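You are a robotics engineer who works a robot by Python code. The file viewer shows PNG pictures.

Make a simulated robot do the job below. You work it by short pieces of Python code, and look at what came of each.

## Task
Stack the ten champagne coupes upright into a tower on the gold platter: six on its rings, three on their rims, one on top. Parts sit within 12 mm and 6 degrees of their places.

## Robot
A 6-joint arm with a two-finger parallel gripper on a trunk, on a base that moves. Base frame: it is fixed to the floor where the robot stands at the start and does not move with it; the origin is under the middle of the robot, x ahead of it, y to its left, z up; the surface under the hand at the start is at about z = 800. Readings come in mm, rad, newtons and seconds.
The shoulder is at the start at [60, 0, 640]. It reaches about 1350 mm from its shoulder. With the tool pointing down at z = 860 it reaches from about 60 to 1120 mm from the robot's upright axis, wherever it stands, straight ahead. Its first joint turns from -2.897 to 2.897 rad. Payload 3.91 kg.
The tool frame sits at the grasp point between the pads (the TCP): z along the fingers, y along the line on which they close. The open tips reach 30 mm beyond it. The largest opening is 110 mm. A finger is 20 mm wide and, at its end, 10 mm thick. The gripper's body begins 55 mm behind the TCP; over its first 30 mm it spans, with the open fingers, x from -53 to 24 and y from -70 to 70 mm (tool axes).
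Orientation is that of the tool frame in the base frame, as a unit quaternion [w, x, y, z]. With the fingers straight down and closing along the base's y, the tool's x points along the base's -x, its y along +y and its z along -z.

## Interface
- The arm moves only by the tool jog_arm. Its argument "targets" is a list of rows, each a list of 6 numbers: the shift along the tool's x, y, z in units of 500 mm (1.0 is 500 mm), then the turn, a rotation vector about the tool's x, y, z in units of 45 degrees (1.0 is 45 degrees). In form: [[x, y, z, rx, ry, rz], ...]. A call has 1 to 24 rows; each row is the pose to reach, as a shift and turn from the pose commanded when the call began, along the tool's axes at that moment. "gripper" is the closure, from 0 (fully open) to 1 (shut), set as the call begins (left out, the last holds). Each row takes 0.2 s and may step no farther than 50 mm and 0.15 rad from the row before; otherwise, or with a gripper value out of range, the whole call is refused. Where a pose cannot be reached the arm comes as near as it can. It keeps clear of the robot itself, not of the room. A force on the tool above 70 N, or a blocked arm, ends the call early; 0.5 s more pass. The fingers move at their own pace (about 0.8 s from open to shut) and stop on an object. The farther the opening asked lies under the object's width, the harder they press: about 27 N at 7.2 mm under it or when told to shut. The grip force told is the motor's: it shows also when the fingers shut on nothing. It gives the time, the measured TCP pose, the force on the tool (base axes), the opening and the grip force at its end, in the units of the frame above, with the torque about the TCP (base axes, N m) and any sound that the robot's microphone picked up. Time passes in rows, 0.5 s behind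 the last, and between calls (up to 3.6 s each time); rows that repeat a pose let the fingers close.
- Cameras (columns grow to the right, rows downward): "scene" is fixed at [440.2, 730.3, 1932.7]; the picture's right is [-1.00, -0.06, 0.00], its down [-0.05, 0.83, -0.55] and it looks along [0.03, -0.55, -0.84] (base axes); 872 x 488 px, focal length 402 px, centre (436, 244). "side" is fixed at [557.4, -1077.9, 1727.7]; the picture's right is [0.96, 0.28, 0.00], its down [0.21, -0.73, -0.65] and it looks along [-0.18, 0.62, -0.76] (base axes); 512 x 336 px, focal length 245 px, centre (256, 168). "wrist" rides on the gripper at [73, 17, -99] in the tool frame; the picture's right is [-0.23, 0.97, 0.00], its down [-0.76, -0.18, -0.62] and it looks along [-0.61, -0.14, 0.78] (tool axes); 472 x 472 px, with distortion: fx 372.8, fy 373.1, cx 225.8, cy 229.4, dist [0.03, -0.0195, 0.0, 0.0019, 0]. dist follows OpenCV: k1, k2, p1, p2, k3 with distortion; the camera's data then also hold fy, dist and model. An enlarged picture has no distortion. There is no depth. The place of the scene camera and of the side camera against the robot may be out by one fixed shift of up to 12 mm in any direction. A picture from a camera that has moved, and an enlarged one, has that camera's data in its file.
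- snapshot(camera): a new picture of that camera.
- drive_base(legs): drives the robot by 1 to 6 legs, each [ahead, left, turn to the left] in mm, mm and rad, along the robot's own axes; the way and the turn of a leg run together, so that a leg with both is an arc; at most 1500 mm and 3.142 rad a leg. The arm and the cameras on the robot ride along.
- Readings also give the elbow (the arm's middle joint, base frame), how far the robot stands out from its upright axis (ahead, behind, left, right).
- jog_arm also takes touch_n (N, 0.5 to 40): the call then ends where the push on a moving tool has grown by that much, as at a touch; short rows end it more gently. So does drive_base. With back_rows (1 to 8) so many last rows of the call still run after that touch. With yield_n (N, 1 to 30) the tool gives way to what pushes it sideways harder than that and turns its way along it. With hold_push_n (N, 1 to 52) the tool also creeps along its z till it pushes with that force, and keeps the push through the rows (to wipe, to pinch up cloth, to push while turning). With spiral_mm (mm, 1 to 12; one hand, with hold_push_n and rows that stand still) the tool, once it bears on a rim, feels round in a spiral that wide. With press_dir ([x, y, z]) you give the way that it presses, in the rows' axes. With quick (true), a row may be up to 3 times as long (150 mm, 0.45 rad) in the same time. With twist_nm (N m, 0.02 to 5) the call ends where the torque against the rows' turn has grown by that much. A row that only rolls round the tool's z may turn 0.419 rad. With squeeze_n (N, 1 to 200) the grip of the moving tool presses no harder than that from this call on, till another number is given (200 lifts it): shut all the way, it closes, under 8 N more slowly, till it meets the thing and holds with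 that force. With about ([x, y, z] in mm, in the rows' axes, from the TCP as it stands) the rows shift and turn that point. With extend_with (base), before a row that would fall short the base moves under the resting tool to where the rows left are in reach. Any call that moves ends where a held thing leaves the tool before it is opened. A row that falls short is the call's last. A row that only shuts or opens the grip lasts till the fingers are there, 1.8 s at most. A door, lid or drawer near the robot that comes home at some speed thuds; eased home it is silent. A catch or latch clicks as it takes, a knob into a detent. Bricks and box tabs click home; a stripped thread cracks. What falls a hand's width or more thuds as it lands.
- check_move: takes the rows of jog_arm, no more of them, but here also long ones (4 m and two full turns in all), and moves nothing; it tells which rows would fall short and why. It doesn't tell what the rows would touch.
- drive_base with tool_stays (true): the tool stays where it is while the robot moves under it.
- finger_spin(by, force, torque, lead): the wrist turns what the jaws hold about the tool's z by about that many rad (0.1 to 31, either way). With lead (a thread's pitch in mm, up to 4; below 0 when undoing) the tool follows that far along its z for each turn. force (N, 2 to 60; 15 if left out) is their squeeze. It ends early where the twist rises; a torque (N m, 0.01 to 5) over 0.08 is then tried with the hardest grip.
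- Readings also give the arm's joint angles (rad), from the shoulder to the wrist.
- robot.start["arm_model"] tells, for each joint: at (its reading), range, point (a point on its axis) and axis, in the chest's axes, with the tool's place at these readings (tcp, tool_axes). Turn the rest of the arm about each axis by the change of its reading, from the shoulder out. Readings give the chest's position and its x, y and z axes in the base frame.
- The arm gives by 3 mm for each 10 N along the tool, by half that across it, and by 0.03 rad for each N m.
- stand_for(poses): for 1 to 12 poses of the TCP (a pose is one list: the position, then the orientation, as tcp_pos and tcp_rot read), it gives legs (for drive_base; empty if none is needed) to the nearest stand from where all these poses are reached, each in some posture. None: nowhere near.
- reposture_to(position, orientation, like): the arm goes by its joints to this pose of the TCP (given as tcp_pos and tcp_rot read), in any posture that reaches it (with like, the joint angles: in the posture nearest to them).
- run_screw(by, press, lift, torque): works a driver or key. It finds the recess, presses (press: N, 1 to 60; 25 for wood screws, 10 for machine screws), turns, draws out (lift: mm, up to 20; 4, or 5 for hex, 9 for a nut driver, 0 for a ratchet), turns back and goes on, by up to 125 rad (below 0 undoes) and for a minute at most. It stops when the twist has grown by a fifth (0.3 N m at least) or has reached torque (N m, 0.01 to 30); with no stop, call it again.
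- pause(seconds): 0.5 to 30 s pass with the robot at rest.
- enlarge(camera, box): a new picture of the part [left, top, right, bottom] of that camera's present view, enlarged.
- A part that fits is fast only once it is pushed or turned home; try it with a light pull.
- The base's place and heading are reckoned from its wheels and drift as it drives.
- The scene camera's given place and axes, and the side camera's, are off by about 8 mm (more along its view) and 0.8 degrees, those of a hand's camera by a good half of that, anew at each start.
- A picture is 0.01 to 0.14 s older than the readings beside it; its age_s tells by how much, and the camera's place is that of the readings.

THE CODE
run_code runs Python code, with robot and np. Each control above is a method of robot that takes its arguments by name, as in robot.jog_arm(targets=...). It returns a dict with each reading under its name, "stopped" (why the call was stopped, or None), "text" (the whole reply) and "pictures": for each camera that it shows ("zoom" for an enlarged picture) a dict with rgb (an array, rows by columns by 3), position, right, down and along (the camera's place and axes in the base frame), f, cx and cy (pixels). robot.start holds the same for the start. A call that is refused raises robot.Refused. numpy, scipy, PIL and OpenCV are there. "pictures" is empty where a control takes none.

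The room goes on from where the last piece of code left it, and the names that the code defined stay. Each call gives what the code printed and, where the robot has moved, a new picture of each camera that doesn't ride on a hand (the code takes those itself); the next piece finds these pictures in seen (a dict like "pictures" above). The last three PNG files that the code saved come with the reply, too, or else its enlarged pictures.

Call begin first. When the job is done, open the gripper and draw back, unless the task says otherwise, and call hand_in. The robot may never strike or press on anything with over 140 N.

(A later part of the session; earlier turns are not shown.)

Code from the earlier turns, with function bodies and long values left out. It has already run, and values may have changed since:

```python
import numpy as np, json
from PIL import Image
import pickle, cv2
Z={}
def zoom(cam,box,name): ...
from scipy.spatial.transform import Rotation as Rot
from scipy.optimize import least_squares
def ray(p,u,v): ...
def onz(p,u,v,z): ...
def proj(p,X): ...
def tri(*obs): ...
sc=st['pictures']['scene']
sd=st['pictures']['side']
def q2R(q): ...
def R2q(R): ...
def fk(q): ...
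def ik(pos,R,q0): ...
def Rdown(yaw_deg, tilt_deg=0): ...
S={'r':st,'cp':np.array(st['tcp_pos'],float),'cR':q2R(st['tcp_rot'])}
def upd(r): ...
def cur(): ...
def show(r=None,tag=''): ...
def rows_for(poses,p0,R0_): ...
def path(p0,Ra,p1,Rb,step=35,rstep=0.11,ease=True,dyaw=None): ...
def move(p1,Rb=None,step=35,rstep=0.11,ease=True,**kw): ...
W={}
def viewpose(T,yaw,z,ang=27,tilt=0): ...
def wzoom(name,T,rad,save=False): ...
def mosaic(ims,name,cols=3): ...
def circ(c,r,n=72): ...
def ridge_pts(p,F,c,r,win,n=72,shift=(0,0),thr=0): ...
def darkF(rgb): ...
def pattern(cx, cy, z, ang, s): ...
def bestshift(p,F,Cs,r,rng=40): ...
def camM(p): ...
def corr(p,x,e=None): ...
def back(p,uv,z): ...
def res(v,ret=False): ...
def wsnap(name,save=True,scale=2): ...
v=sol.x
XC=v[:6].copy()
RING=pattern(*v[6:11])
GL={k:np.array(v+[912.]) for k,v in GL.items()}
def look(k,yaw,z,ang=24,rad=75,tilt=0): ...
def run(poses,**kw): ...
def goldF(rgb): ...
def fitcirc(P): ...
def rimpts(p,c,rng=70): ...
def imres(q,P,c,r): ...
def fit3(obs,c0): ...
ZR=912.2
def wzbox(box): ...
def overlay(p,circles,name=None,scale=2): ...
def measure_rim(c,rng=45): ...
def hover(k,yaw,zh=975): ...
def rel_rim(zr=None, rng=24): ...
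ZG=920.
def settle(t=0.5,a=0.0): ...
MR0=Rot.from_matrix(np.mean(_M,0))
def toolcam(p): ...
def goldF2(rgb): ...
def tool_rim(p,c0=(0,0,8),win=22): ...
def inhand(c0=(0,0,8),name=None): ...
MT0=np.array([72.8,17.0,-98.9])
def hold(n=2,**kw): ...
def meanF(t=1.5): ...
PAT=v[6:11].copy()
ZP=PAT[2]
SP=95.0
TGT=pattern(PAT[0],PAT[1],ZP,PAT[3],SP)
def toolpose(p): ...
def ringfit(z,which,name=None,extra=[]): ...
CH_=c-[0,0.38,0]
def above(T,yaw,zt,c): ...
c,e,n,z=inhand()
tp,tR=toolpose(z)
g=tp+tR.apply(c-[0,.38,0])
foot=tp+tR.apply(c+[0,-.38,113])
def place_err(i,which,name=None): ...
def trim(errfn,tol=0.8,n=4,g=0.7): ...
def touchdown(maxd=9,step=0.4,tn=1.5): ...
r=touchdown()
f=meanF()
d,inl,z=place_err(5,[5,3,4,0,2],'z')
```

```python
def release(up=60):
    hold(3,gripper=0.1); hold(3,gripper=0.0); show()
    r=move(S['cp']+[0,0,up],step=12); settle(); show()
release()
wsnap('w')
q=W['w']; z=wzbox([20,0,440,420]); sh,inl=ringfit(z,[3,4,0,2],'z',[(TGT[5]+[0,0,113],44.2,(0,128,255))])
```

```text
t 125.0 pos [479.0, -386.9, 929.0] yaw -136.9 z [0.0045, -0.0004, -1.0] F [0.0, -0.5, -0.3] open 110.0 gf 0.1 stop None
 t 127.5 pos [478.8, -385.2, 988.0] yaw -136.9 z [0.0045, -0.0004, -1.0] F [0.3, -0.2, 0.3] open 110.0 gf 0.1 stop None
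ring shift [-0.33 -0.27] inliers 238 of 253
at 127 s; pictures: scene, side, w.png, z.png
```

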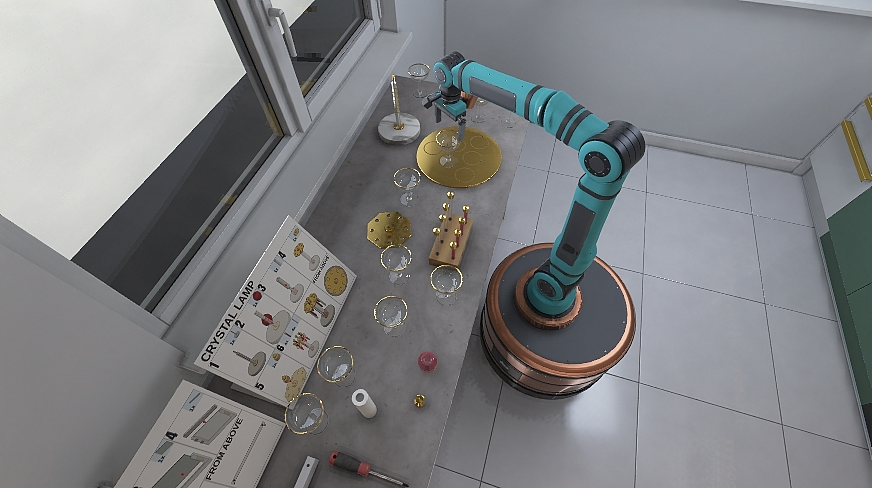

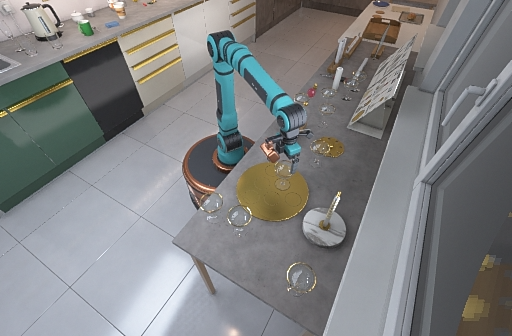

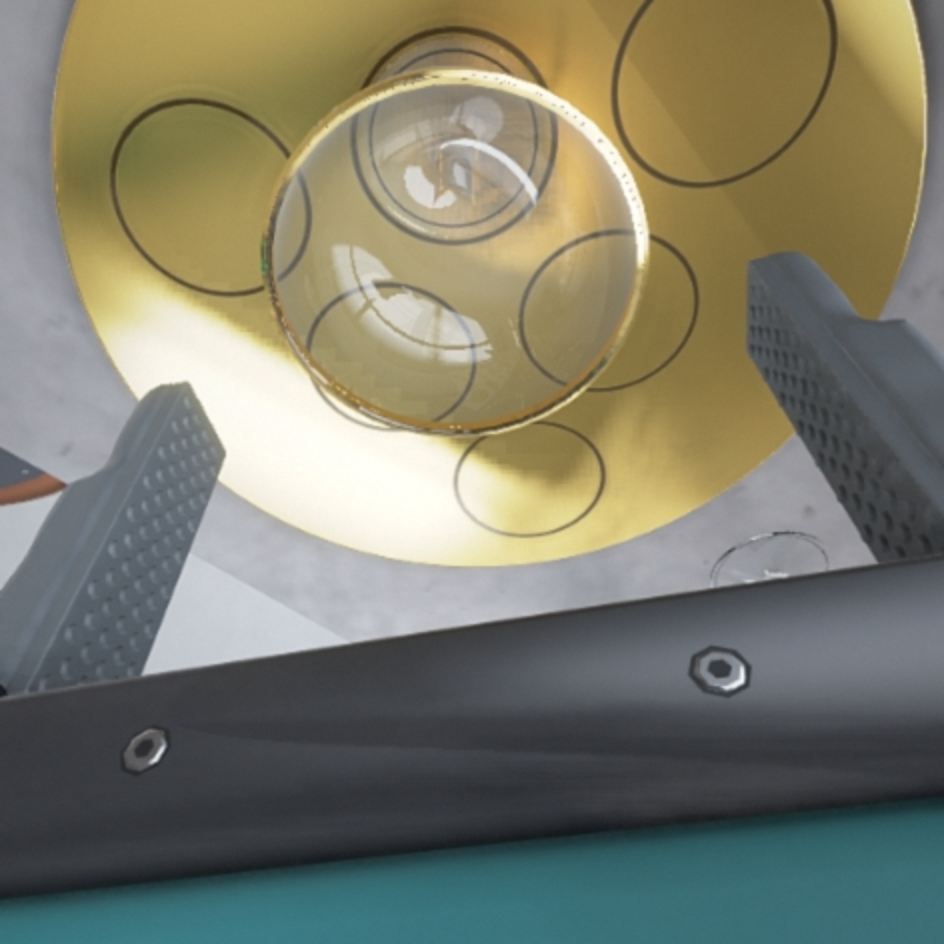

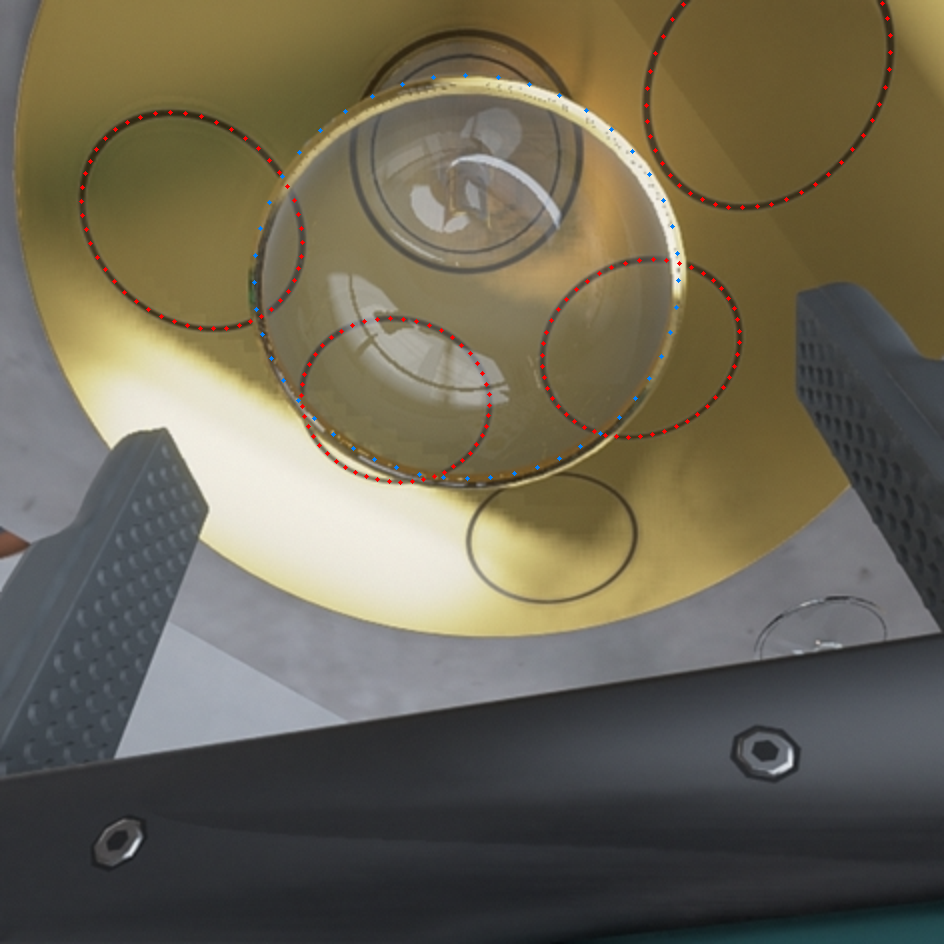

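```python
def footfit(z,i,pr=True):
    q=corr(z,XC); F=darkF(z['rgb']); out=[]
    sh=np.zeros(3)
    for win in (6,4):
        P=ridge_pts(q,F,RING[i]+sh,35.84,win,thr=0.04); B=back(q,P,ZP)
        s=least_squares(lambda d:np.linalg.norm(B[:,:2]-RING[i][:2]-d,axis=1)-35.84,sh[:2],loss='cauchy',f_scale=0.2); sh=np.r_[s.x,0]
    n1=(abs(s.fun)<.4).sum(); s2=sh+TGT[i]-RING[i]
    for win in (6,4):
        P=ridge_pts(q,F,RING[i]+s2,29.7,win,thr=0.04); B=back(q,P,ZP)
        s=least_squares(lambda d:np.linalg.norm(B[:,:2]-RING[i][:2]-d[:2],axis=1)-d[2],np.r_[s2[:2],29.7],loss='cauchy',f_scale=0.2); s2=np.r_[s.x[:2],0]
    off=s2-sh
    if pr: print('ring',i,'foot off ring',off[:2].round(2),'r %.1f'%s.x[2],'inl',n1,(abs(s.fun)<.4).sum(),'off target',(RING[i]+off-TGT[i])[:2].round(2))
    return RING[i]+off
ACT={5:footfit(z,5)}
def line3(p1,a,b,p2,c,d,ys):
    o1,r1=ray(p1,*a);_,r2=ray(p1,*b);o2,r3=ray(p2,*c);_,r4=ray(p2,*d);n1=np.cross(r1,r2);n2=np.cross(r3,r4)
    return np.array([np.linalg.solve(np.array([n1,n2,[0,1,0]]),[n1@o1,n2@o2,y]) for y in ys]).round(0)
print('sill',line3(sc,(411,34),(183,355),sd,(326,335),(398,91),[-800,0,500]))
print('board top edge',line3(sc,(289,215),(195,362),Z['h3'],(291,146),(321,57),[130,300,500]))
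for zz in (920,960,975,990):
    q=ik(np.r_[GL[4][:2],zz],Rdown(-90),[0.95,0.7,0,0.6,0,1.7,0.6]); print(zz,q,fk(q)[0],fk(q)[2][3])
print(robot.check_move(targets=[[float(x) for x in r] for r in rows_for([(np.array([500,-650,1000.]),Rdown(-90)),(np.r_[GL[4][:2],970],Rdown(-90)),(np.r_[GL[4][:2],920],Rdown(-90))],S['cp'],S['cR'])])['text'])
```

```text
ring 5 foot off ring [0.13 0.28] r 29.5 inl 64 61 off target [-0.69 -0.49]
sill [[ 745. -800.  918.]
 [ 898.    0. 1025.]
 [ 994.  500. 1092.]]
board top edge [[ 925.  130. 1009.]
 [ 964.  300. 1013.]
 [1009.  500. 1018.]]
920 [ 0.9569  0.7594  0.      0.7358 -0.      1.6464  0.6138] [ 625.8082 -804.0661  920.    ] [ 313.4834 -360.8628 1037.6007]
960 [ 0.9569  0.7879  0.      0.609  -0.      1.7446  0.6138] [ 625.8082 -804.0661  960.    ] [ 319.928  -370.0099 1024.8295]
975 [ 0.9569  0.8051  0.      0.5485 -0.      1.7879  0.6138] [ 625.8082 -804.0661  975.    ] [ 323.7073 -375.374  1016.985 ]
990 [ 0.9569  0.8287  0.      0.4751 -0.      1.8378  0.6138] [ 625.8082 -804.0661  990.    ] [ 328.7623 -382.5487 1006.047 ]
every row is in reach
at 127 s; pictures: scene, side
```

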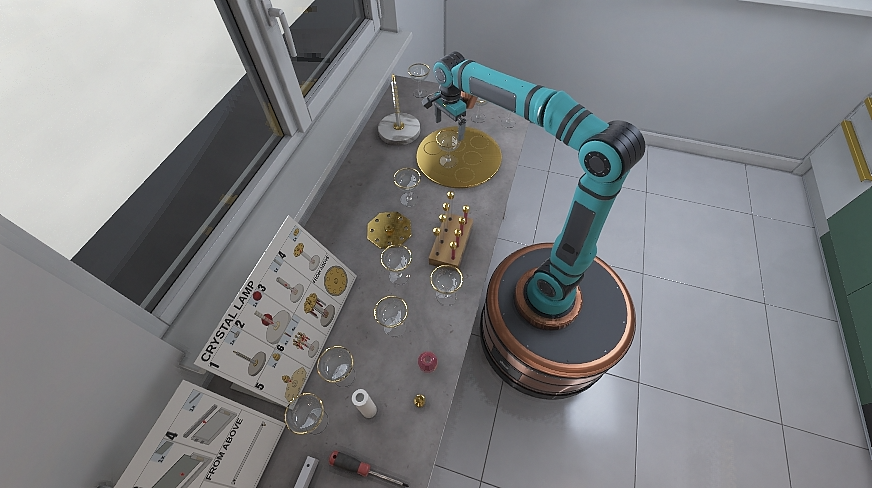

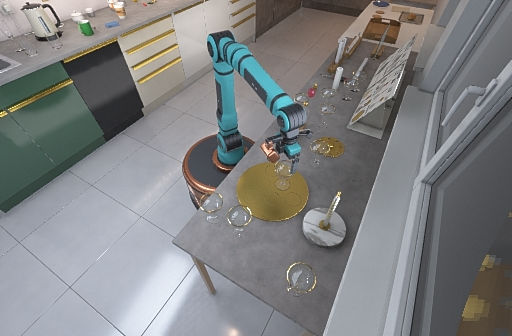

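```python
q=corr(W['w1'],XC)
E1=onz(q,88/2,0,800);E2=onz(q,215/2,660/2,800); print(E1,E2)
zz=zoom('scene',[520,110,680,330],'arm')
def armpts(qj):
    _,_,P=fk(qj); return P
P=armpts(S['r']['joint angles'])
up=(P[2]-P[1])/np.linalg.norm(P[2]-P[1])
im=zz['rgb'].copy()
for s in range(100,600,50):
    X=P[1]+up*s
    for o in (-50,0,50):
        u,v_=proj(zz,X+o*np.array(zz['right']))[0]; cv2.circle(im,(int(u),int(v_)),2,(255,0,0),-1)
Image.fromarray(im).save('arm.png')
def edge_clear(qj):
    P=armpts(qj); up=(P[2]-P[1])/np.linalg.norm(P[2]-P[1]); e=(E1-E2)/np.linalg.norm(E1-E2); n=np.cross(up,e); n/=np.linalg.norm(n); return abs((E1-P[1])@n)
for k,zt in [(4,920),(4,960),(4,975),(10,920),(10,975),(9,975)]:
    qj=ik(np.r_[GL[k][:2],zt],Rdown(-90),[np.arctan2(-GL[k][1],GL[k][0]-60),0.6,0,0.8,0,1.7,0.6 if k==4 else 2.2]); print(k,zt,qj,edge_clear(qj))
```

```text
[293.2053 -80.7266 800.    ] [ 168.4173 -589.3401  800.    ]
arm (488, 872, 3) 891.0 72.2 297.2
4 920 [ 0.9569  0.7594  0.      0.7358 -0.      1.6464  0.6138] 106.98095882330884
4 960 [ 0.9569  0.7879  0.      0.609  -0.      1.7446  0.6138] 99.4621577736097
4 975 [ 0.9569  0.8051  0.      0.5485 -0.      1.7879  0.6138] 94.83963391408889
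10 920 [-0.6658  0.5669  0.      1.0693 -0.      1.5053  2.2365] 170.89607698662277
10 975 [-0.6658  0.5758  0.      0.9542 -0.      1.6116  2.2365] 169.29645688470652
9 975 [-0.5859  0.3494  0.      1.3067 -0.      1.4854  2.1566] 200.95911004032155
at 127 s; pictures: arm.png
```

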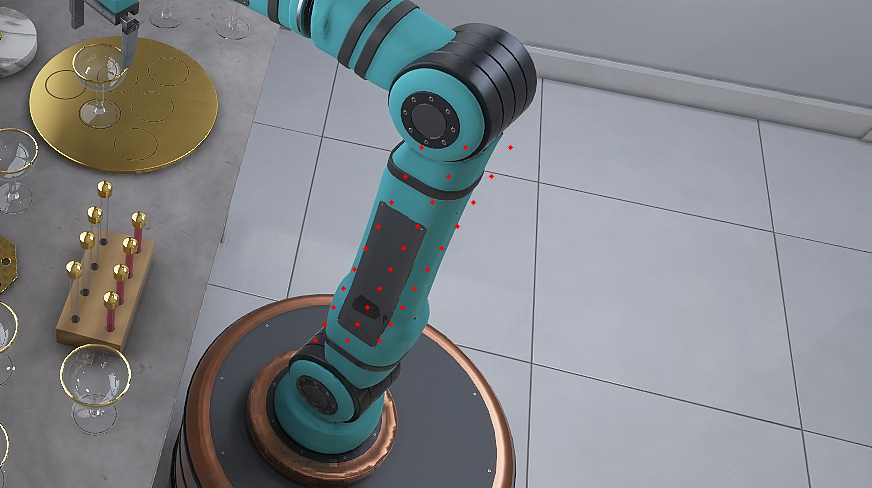

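```python
YB=np.array([0,0.38,0])
def hover(k,yaw,zh=970):
    move([GL[k][0],GL[k][1],zh],Rdown(yaw),step=25); settle()
    tp,tR=cur(); z=wzbox([20,0,440,420]); c,e,n,P=tool_rim(z,(0,0,tp[2]-ZR)); c=c-YB
    print('hover: rim in tool',c.round(2),'res %.2f n %d'%(e,n)); show()
    if not(n>80 and e<0.8 and np.linalg.norm(c[:2])<7 and abs(c[2]-(tp[2]-ZR))<4):
        wsnap('w'); raise Exception('rim not as expected')
    return c
move([480,-420,1030]); move([520,-680,1010],Rdown(-100)); move([590,-760,968],step=25); show()
c=hover(4,-100,962); wsnap('w'); zoom('side',[170,110,340,300],'a');
```

```text
t 133.0 pos [589.4, -759.7, 966.7] yaw -100.0 z [0.0061, 0.0051, -1.0] F [0.7, 0.3, 0.3] open 110.0 gf 0.1 stop None
hover: rim in tool [-0.38  1.22 47.96] res 0.36 n 120
 t 134.8 pos [624.6, -802.8, 961.3] yaw -100.2 z [0.009, 0.0049, -0.9999] F [0.2, -0.5, 0.6] open 110.0 gf 0.0 stop None
a (336, 512, 3) 434.1 257.8 102.6
at 135 s; pictures: scene, side, w.png, a.png
```

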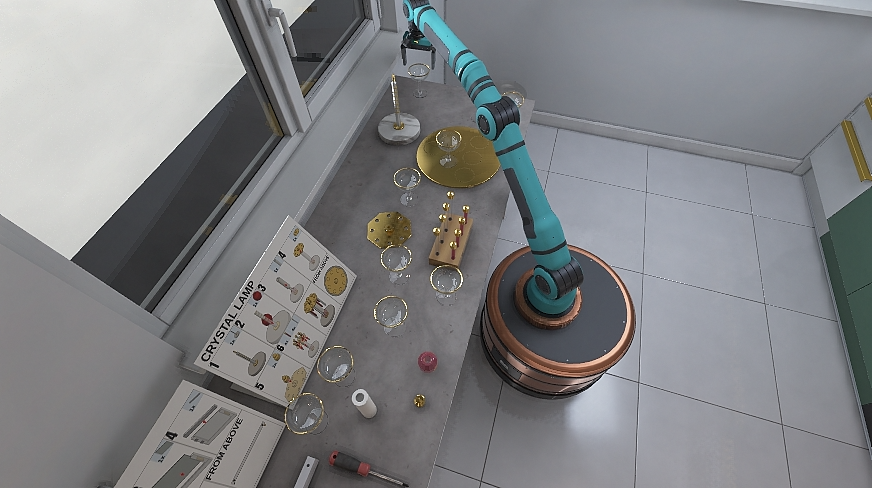

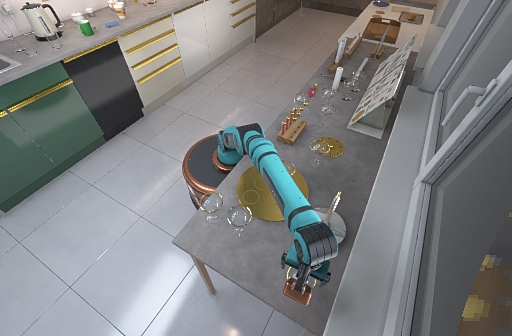

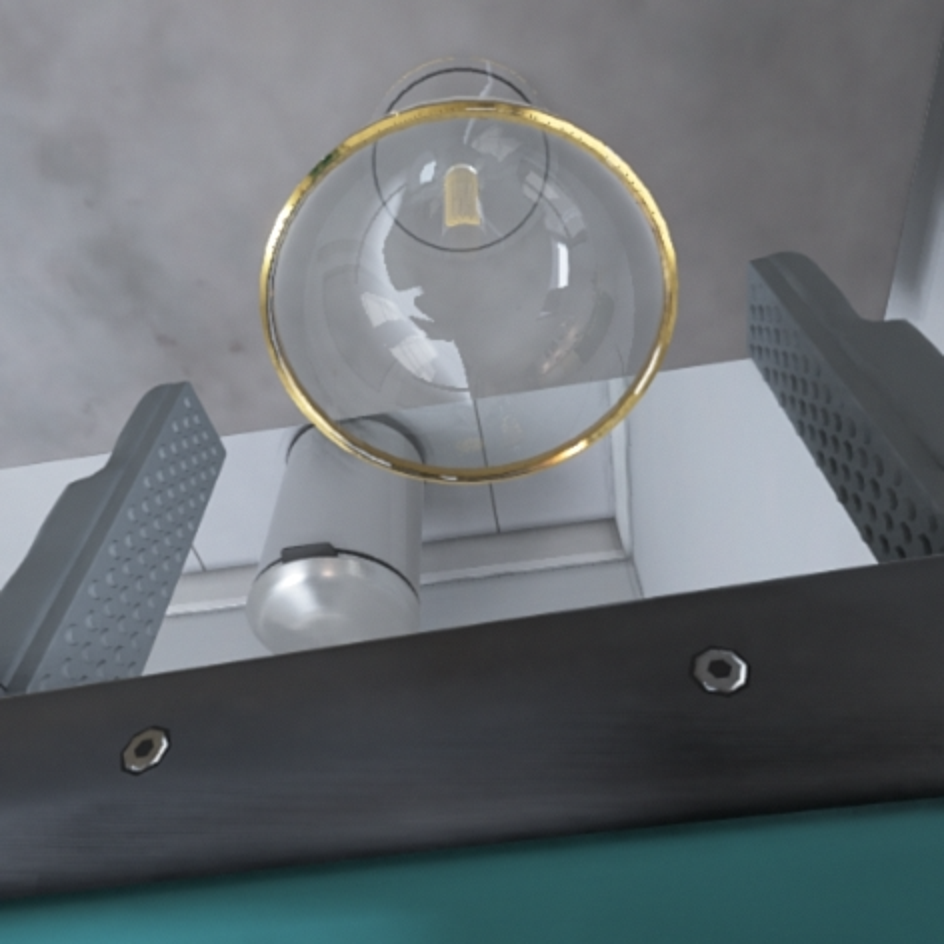

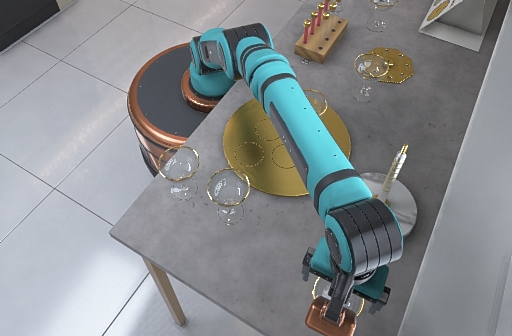

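```python
def level(a=0.5):
    p,R=cur(); Rc=S['cR']; S['cR']=Rot.from_rotvec(a*(R*Rc.inv()).as_rotvec())*Rc; return Rc
def grasp(c,lift=40):
    global CH_
    Rc=level(0.5) if (cur()[1]*S['cR'].inv()).magnitude()>0.008 else S['cR']
    d=Rc.apply([c[0],c[1],0])
    move(np.r_[S['cp'][:2]+d[:2],948],Rc,step=15)
    r=move(np.r_[S['cp'][:2],ZG],step=5,ease=False,touch_n=3)
    if r['stopped']: raise Exception('touch on the way down')
    for it in range(3):
        settle(); c,e,n,z=inhand(); c=c-YB
        if not(n>80 and e<0.8 and np.linalg.norm(c[:2])<7): raise Exception('rim not as expected')
        if (abs(c[1])<0.9 and abs(c[0])<2.5) or it==2: break
        move(S['cp']+0.8*Rc.apply([c[0] if abs(c[0])>1.5 else 0,c[1],0]))
    hold(8,gripper=1,squeeze_n=7); r=settle(); show()
    if not 87<r['opening']<92: raise Exception('grip width')
    move(S['cp']+[0,0,10],step=4); move(S['cp']+[0,0,lift-10],step=15); f=meanF(1.0); show(); print('F',f)
    c,e,n,z=inhand(name='z1'); CH_=c-YB; S['ref']=z
    if not(n>80 and e<0.8 and f[2]<-0.8): raise Exception('check the hold')
grasp(c,40)
```

```text
rim in tool [ 0.5  -0.46  6.97] res 0.57 n 120
 t 141.5 pos [626.4, -805.7, 919.7] yaw -99.9 z [0.0002, 0.0028, -1.0] F [-1.2, 0.8, 2.6] open 89.6 gf 7.4 stop None
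 t 144.6 pos [626.9, -804.5, 960.8] yaw -99.9 z [0.0002, 0.0028, -1.0] F [-0.9, 0.2, -1.6] open 89.6 gf 8.0 stop None
F [-0.15 -0.13 -1.16]
rim in tool [0.96 0.33 7.2 ] res 0.44 n 119
at 145 s; pictures: scene, side, z1.png
```

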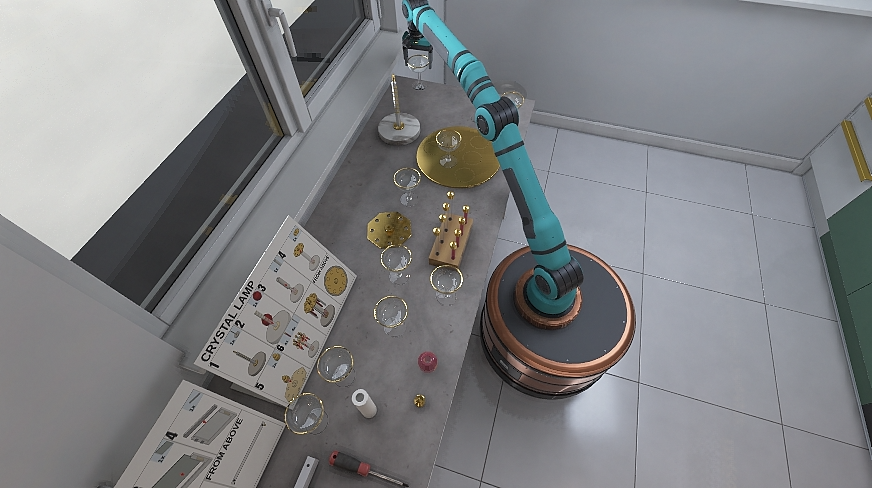

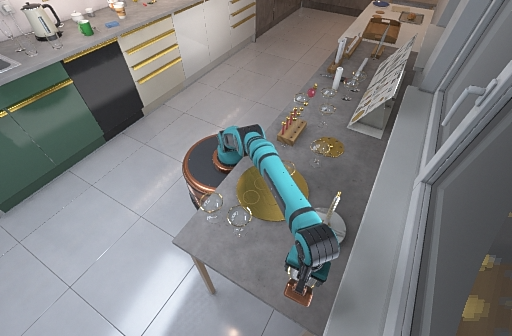

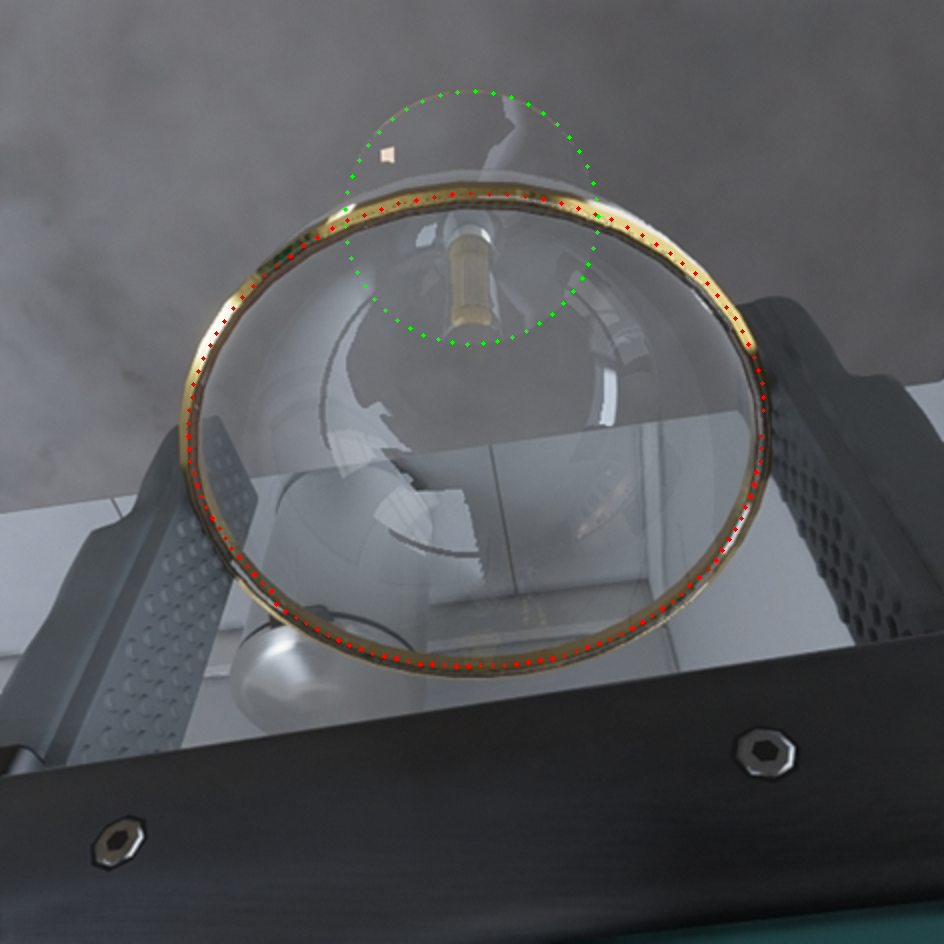

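```python
def approach1(i,yaw,which,zc=1078):
    move(*above(TGT[i],yaw,zc,CH_),step=30)
    move(*above(TGT[i],yaw,985,CH_),step=22); settle(); show()
    d,inl,z=place_err(i,which,'z'); return d
move([570,-740,975],step=20); move([510,-660,1078],step=25)
d=approach1(4,-77,[4,1,2])
```

```text
t 153.3 pos [451.6, -477.5, 984.2] yaw -76.9 z [0.0035, -0.0053, -1.0] F [0.6, 0.3, -1.1] open 89.6 gf 8.0 stop None
ring shift [ 0.8  -0.61] inliers 141 of 149
foot [ 452.4 -478.2  863.2] rim [ 452.3 -477.7  976.2] to go [  1.64   1.99 -52.82]
at 153 s; pictures: scene, side, z.png
```

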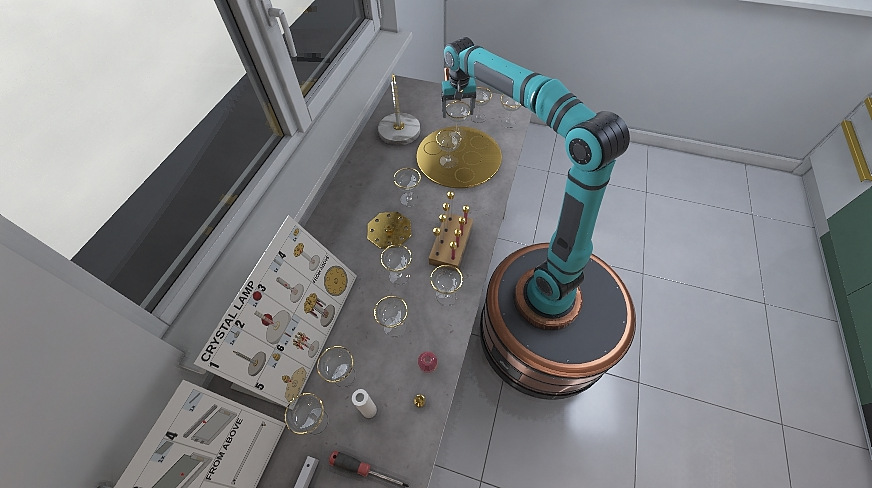

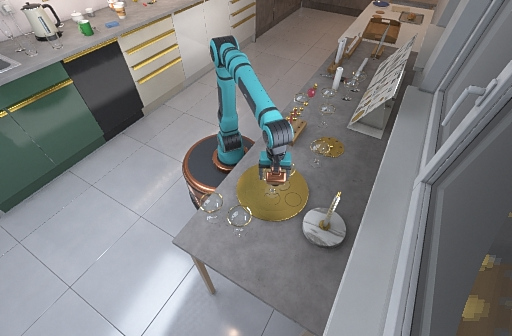

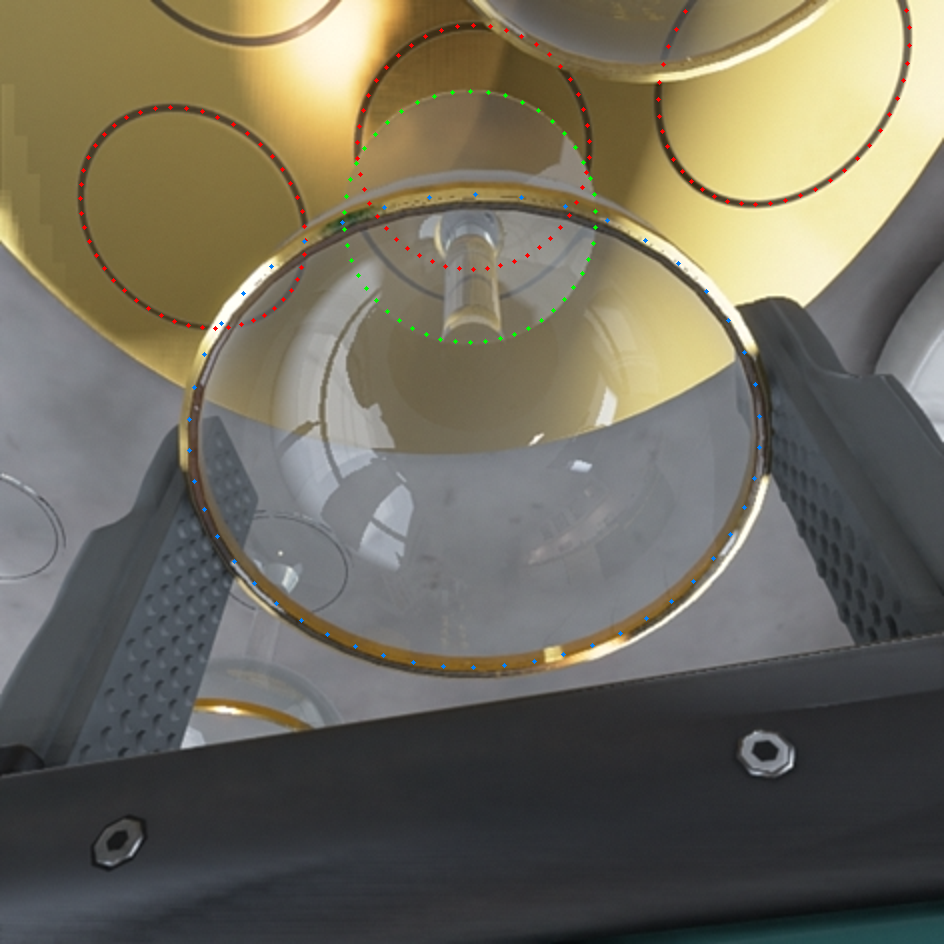

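```python
def set1(i,which,d):
    zt=ZP+113+CH_[2]
    move(np.r_[S['cp'][:2]+0.7*d[:2],zt+28],step=12); settle()
    d=trim(lambda:place_err(i,which),tol=1.3,n=3)
    zoff=S['cp'][2]-cur()[0][2]
    r=move(np.r_[S['cp'][:2],zt+5+zoff],step=2,ease=False,touch_n=2); 
    if r['stopped']: raise Exception('early touch')
    settle(); d=trim(lambda:place_err(i,which),tol=0.9,n=4)
    r=touchdown(); f=meanF(1.0); print('F',f)
    if not r['stopped'] or f[2]<-0.6 or abs(cur()[0][2]-zt)>3: raise Exception('no clean touchdown')
    place_err(i,which)
    release(); z=wzbox([20,0,440,420]); Image.fromarray(z['rgb']).resize((944,944),Image.BICUBIC).save('z.png'); ACT[i]=footfit(z,i)
set1(4,[4,1,2],d)
```

```text
ring shift [-0.24  1.48] inliers 137 of 148
foot [ 451.9 -473.9  838.1] rim [ 451.5 -473.4  951.1] to go [  1.17  -0.14 -27.75]
ring shift [-0.06  1.51] inliers 132 of 149
foot [ 453.5 -474.4  816. ] rim [ 453.2 -474.1  929. ] to go [-0.26  0.31 -5.58]
 t 162.3 pos [453.0, -475.9, 931.0] yaw -76.9 z [0.0019, -0.0041, -1.0] F [0.1, 0.1, -1.2] open 89.6 gf 7.5 stop stopped in row 17: the force on the tool changed by as much as was asked; the commanded pose now lies on the row's line, as far along as the tool got
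F [ 0.06  0.01 -1.19]
Traceback (most recent call last):
  File "code32", line 14, in <module>
    set1(4,[4,1,2],d)
    ~~~~^^^^^^^^^^^^^
  File "code32", line 11, in set1
    if not r['stopped'] or f[2]<-0.6 or abs(cur()[0][2]-zt)>3: raise Exception('no clean touchdown')
                                                               ^^^^^^^^^^^^^^^^^^^^^^^^^^^^^^^^^^^^^
Exception: no clean touchdown
at 163 s; pictures: scene, side, 204_zoom.png, 207_zoom.png
```

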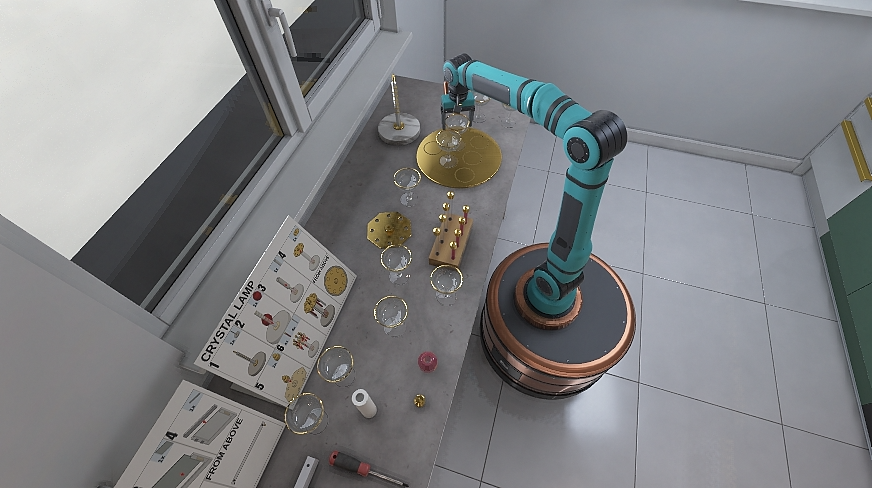

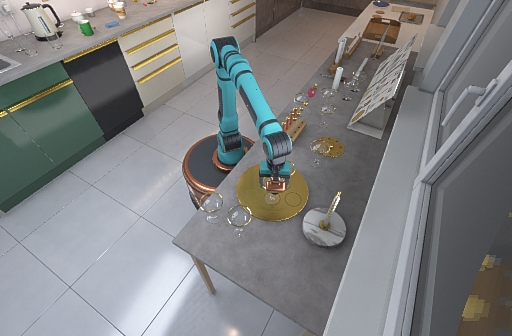

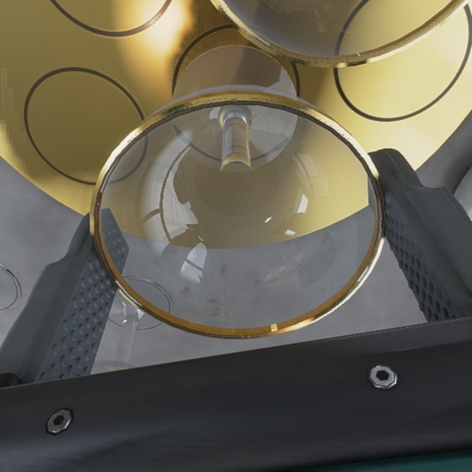

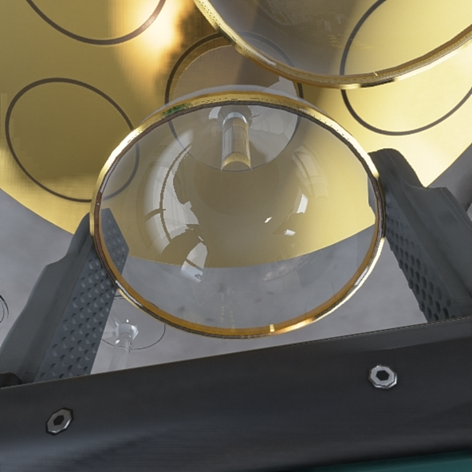

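```python
def seat(zt,f=None):
    for it in range(8):
        f=meanF(1.0); print('F',f,cur()[0][2])
        if f[2]>-0.45: return f
        if cur()[0][2]<zt-3: break
        run([(S['cp']-[0,0,0.3],S['cR'])])
    raise Exception('not seated')
def finish1(i,which):
    place_err(i,which)
    release(); z=wzbox([20,0,440,420]); Image.fromarray(z['rgb']).resize((944,944),Image.BICUBIC).save('z.png'); ACT[i]=footfit(z,i)
def set1(i,which,d):
    zt=ZP+113+CH_[2]
    move(np.r_[S['cp'][:2]+0.7*d[:2],zt+28],step=12); settle()
    d=trim(lambda:place_err(i,which),tol=1.3,n=3)
    zoff=S['cp'][2]-cur()[0][2]
    r=move(np.r_[S['cp'][:2],zt+5+zoff],step=2,ease=False,touch_n=2); 
    if r['stopped']: raise Exception('early touch')
    settle(); d=trim(lambda:place_err(i,which),tol=0.9,n=4)
    r=touchdown()
    if abs(cur()[0][2]-zt)>3: raise Exception('no clean touchdown')
    seat(zt); finish1(i,which)
seat(ZP+113+CH_[2]); finish1(4,[4,1,2])
```

```text
F [-0.29 -0.12 -1.35] 929.7
F [ 0.13 -0.28  0.27] 929.4
ring shift [0.99 1.61] inliers 149 of 155
foot [ 454.3 -474.1  810.7] rim [ 453.9 -473.6  923.7] to go [-0.06  0.12 -0.32]
 t 167.6 pos [453.0, -475.9, 929.1] yaw -76.8 z [0.0016, -0.0012, -1.0] F [0.3, -0.7, -0.9] open 109.3 gf 0.0 stop None
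 t 170.1 pos [453.4, -476.0, 989.8] yaw -76.8 z [0.0016, -0.0012, -1.0] F [-0.4, 0.8, -0.2] open 109.3 gf 0.0 stop None
ring 4 foot off ring [ 0.02 -0.91] r 29.5 inl 55 48 off target [-0.24  0.19]
at 170 s; pictures: scene, side, z.png
```

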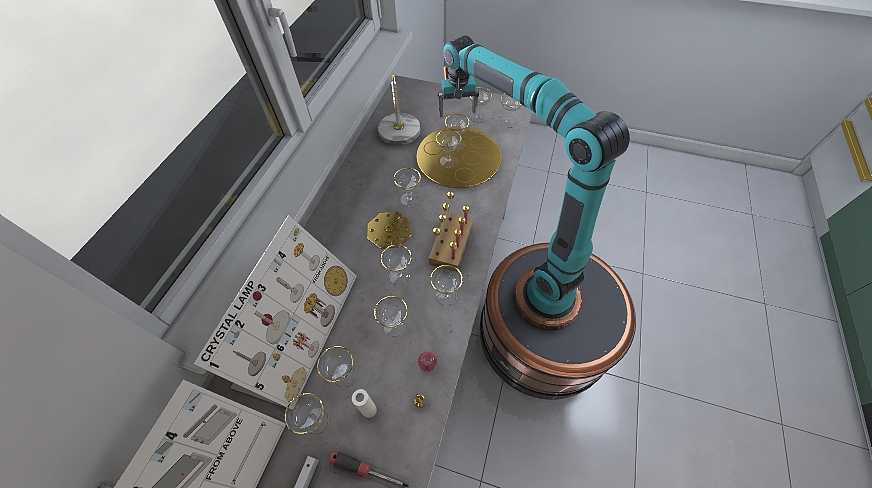

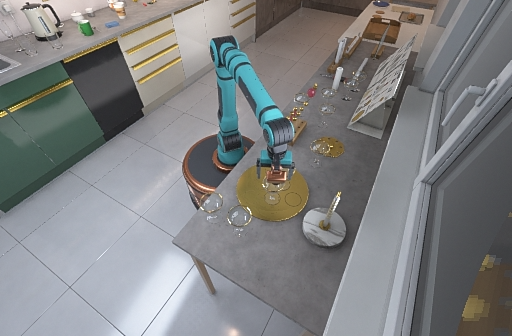

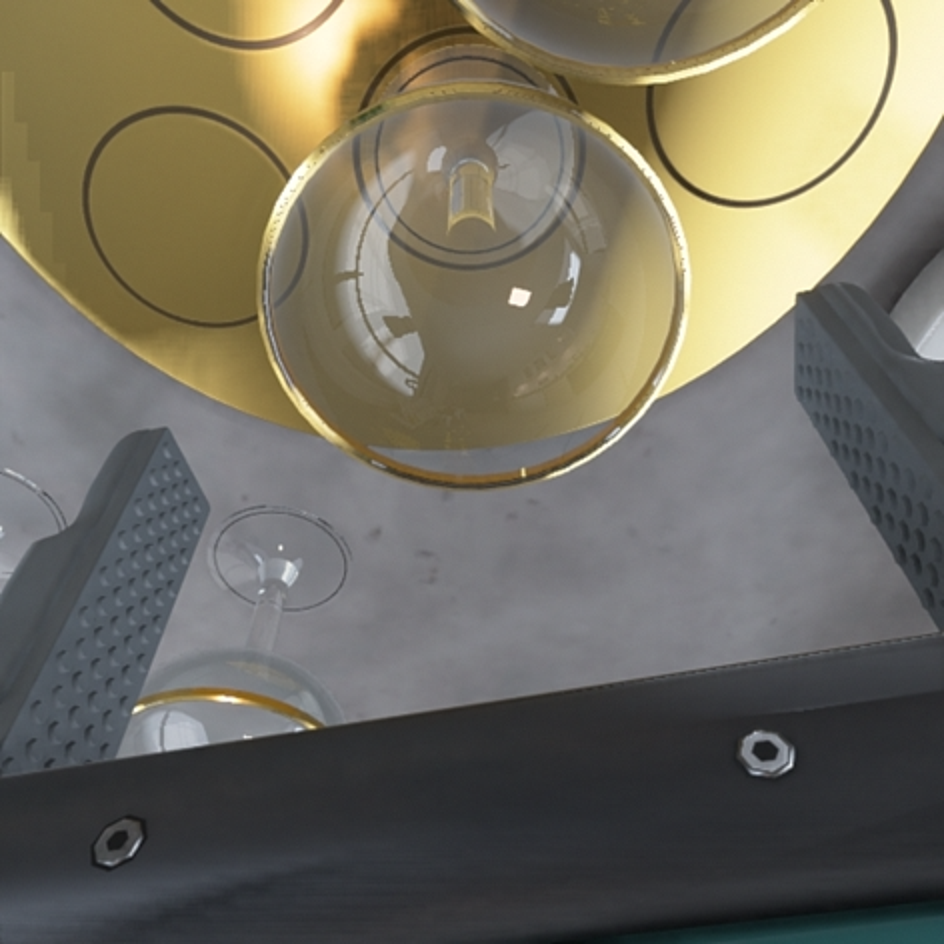

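```python
move(S['cp']+[0,0,20]); move([GL[2][0],GL[2][1],1005],Rdown(-17))
c=hover(2,-17); grasp(c,60)
move([S['cp'][0],S['cp'][1],1078],step=25)
d=approach1(3,-17,[3,0,1])
```

```text
hover: rim in tool [-0.71  2.51 56.94] res 0.28 n 120
 t 176.1 pos [365.8, -655.1, 969.3] yaw -16.7 z [0.0006, 0.004, -1.0] F [-0.1, -1.2, 0.0] open 109.3 gf 0.0 stop None
rim in tool [0.45 1.17 5.89] res 0.49 n 120
 t 183.0 pos [368.2, -652.4, 919.0] yaw -16.7 z [-0.0037, 0.0026, -1.0] F [-0.4, 0.7, 1.6] open 88.9 gf 7.4 stop None
 t 186.8 pos [366.7, -653.7, 980.2] yaw -16.7 z [-0.0037, 0.0026, -1.0] F [-0.5, -0.3, -1.2] open 88.9 gf 7.0 stop None
F [-0.02 -0.2  -1.35]
rim in tool [0.81 0.56 5.36] res 0.26 n 120
 t 193.9 pos [388.0, -408.4, 985.4] yaw -16.7 z [-0.0037, 0.0026, -1.0] F [0.4, 0.1, -1.3] open 88.9 gf 6.8 stop None
ring shift [-1.36  0.06] inliers 154 of 169
foot [ 386.2 -407.6  866.1] rim [ 386.6 -407.8  979.1] to go [  0.84   1.57 -55.76]
at 194 s; pictures: scene, side, z1.png, z.png
```

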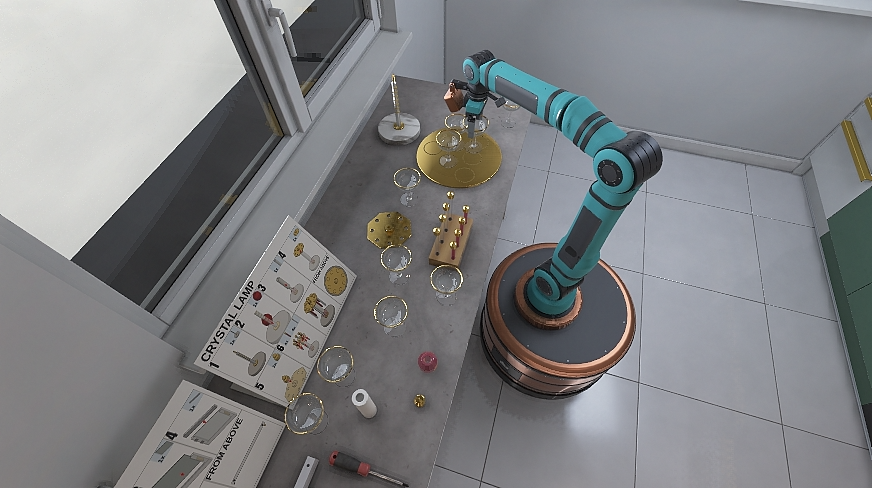

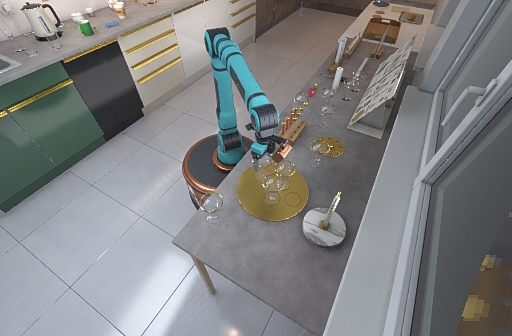

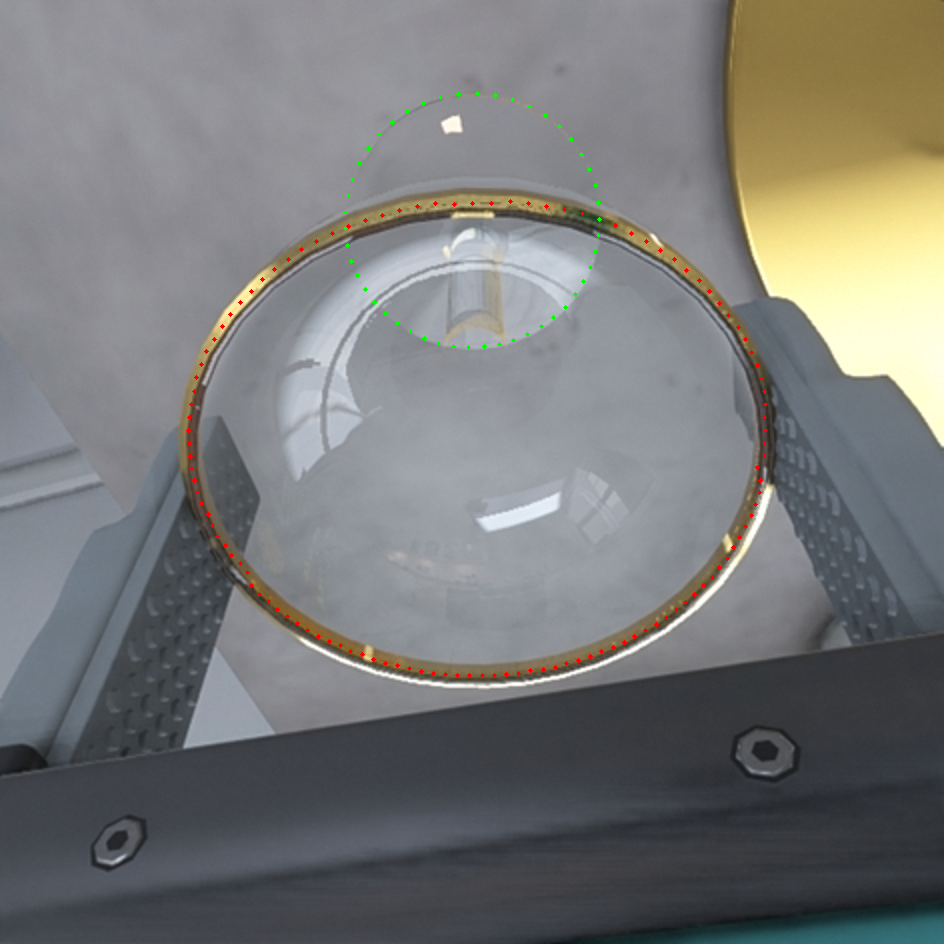

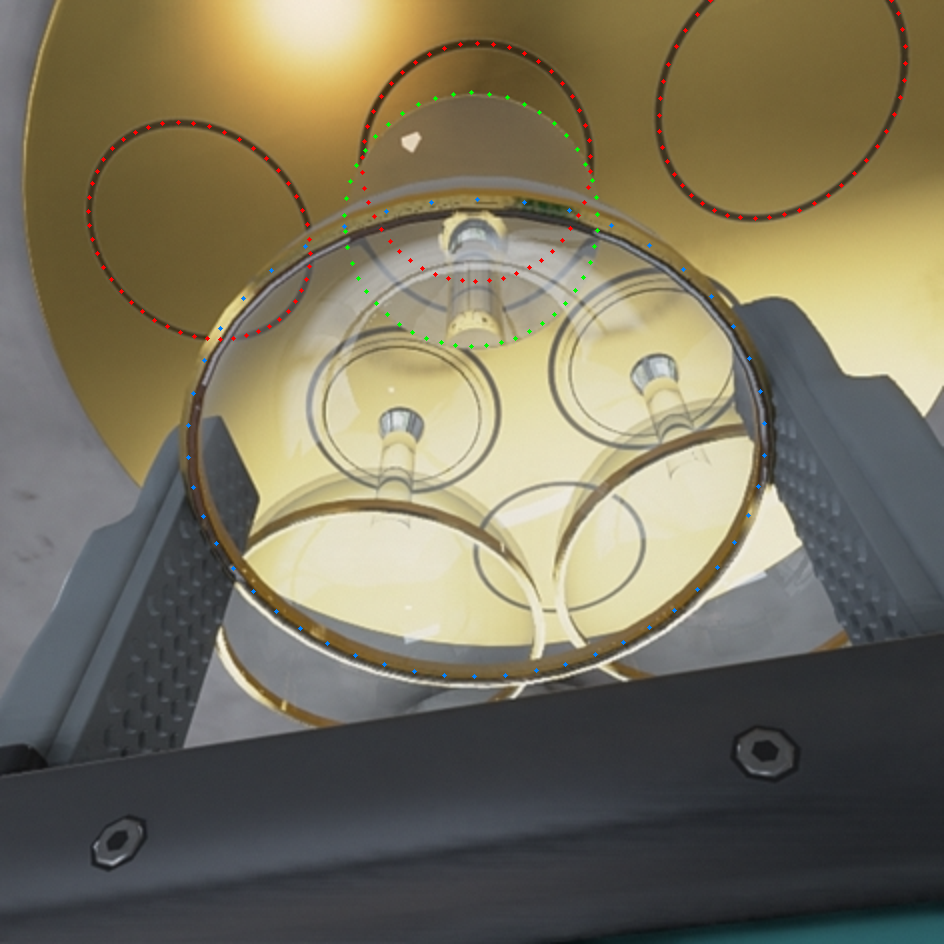

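```python
set1(3,[3,0,1],d)
```

```text
ring shift [-0.13  0.64] inliers 147 of 154
foot [ 387.9 -405.8  837.6] rim [ 388.2 -405.9  950.6] to go [  0.37   0.3  -27.16]
ring shift [-2.76  0.84] inliers 123 of 174
foot [ 384.6 -405.8  815.3] rim [ 384.9 -406.1  928.3] to go [ 1.03  0.48 -4.9 ]
ring shift [-0.19 -0.22] inliers 174 of 175
foot [ 387.8 -406.5  815.9] rim [ 387.9 -406.9  928.9] to go [ 0.48  0.16 -5.54]
 t 204.0 pos [389.5, -405.0, 929.1] yaw -16.7 z [-0.0037, 0.0026, -1.0] F [0.5, 0.7, -1.6] open 88.9 gf 7.2 stop stopped in row 20: the force on the tool changed by as much as was asked; the commanded pose now lies on the row's line, as far along as the tool got
F [-0.35  0.08 -1.22] 929.2
F [-0.17  0.06 -0.06] 928.1
ring shift [0.3  0.17] inliers 167 of 169
foot [ 388.2 -406.8  810.5] rim [ 388.4 -406.8  923.5] to go [ 0.51  0.81 -0.11]
 t 208.4 pos [388.5, -406.2, 927.6] yaw -16.7 z [-0.0045, -0.0034, -1.0] F [0.8, 0.2, -0.1] open 109.5 gf 0.0 stop None
 t 210.9 pos [388.4, -404.5, 987.5] yaw -16.7 z [-0.0045, -0.0034, -1.0] F [0.3, -0.8, -1.4] open 109.5 gf 0.2 stop None
ring 3 foot off ring [-1.19 -0.13] r 29.5 inl 61 38 off target [-0.12 -0.45]
at 211 s; pictures: scene, side, z.png
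```

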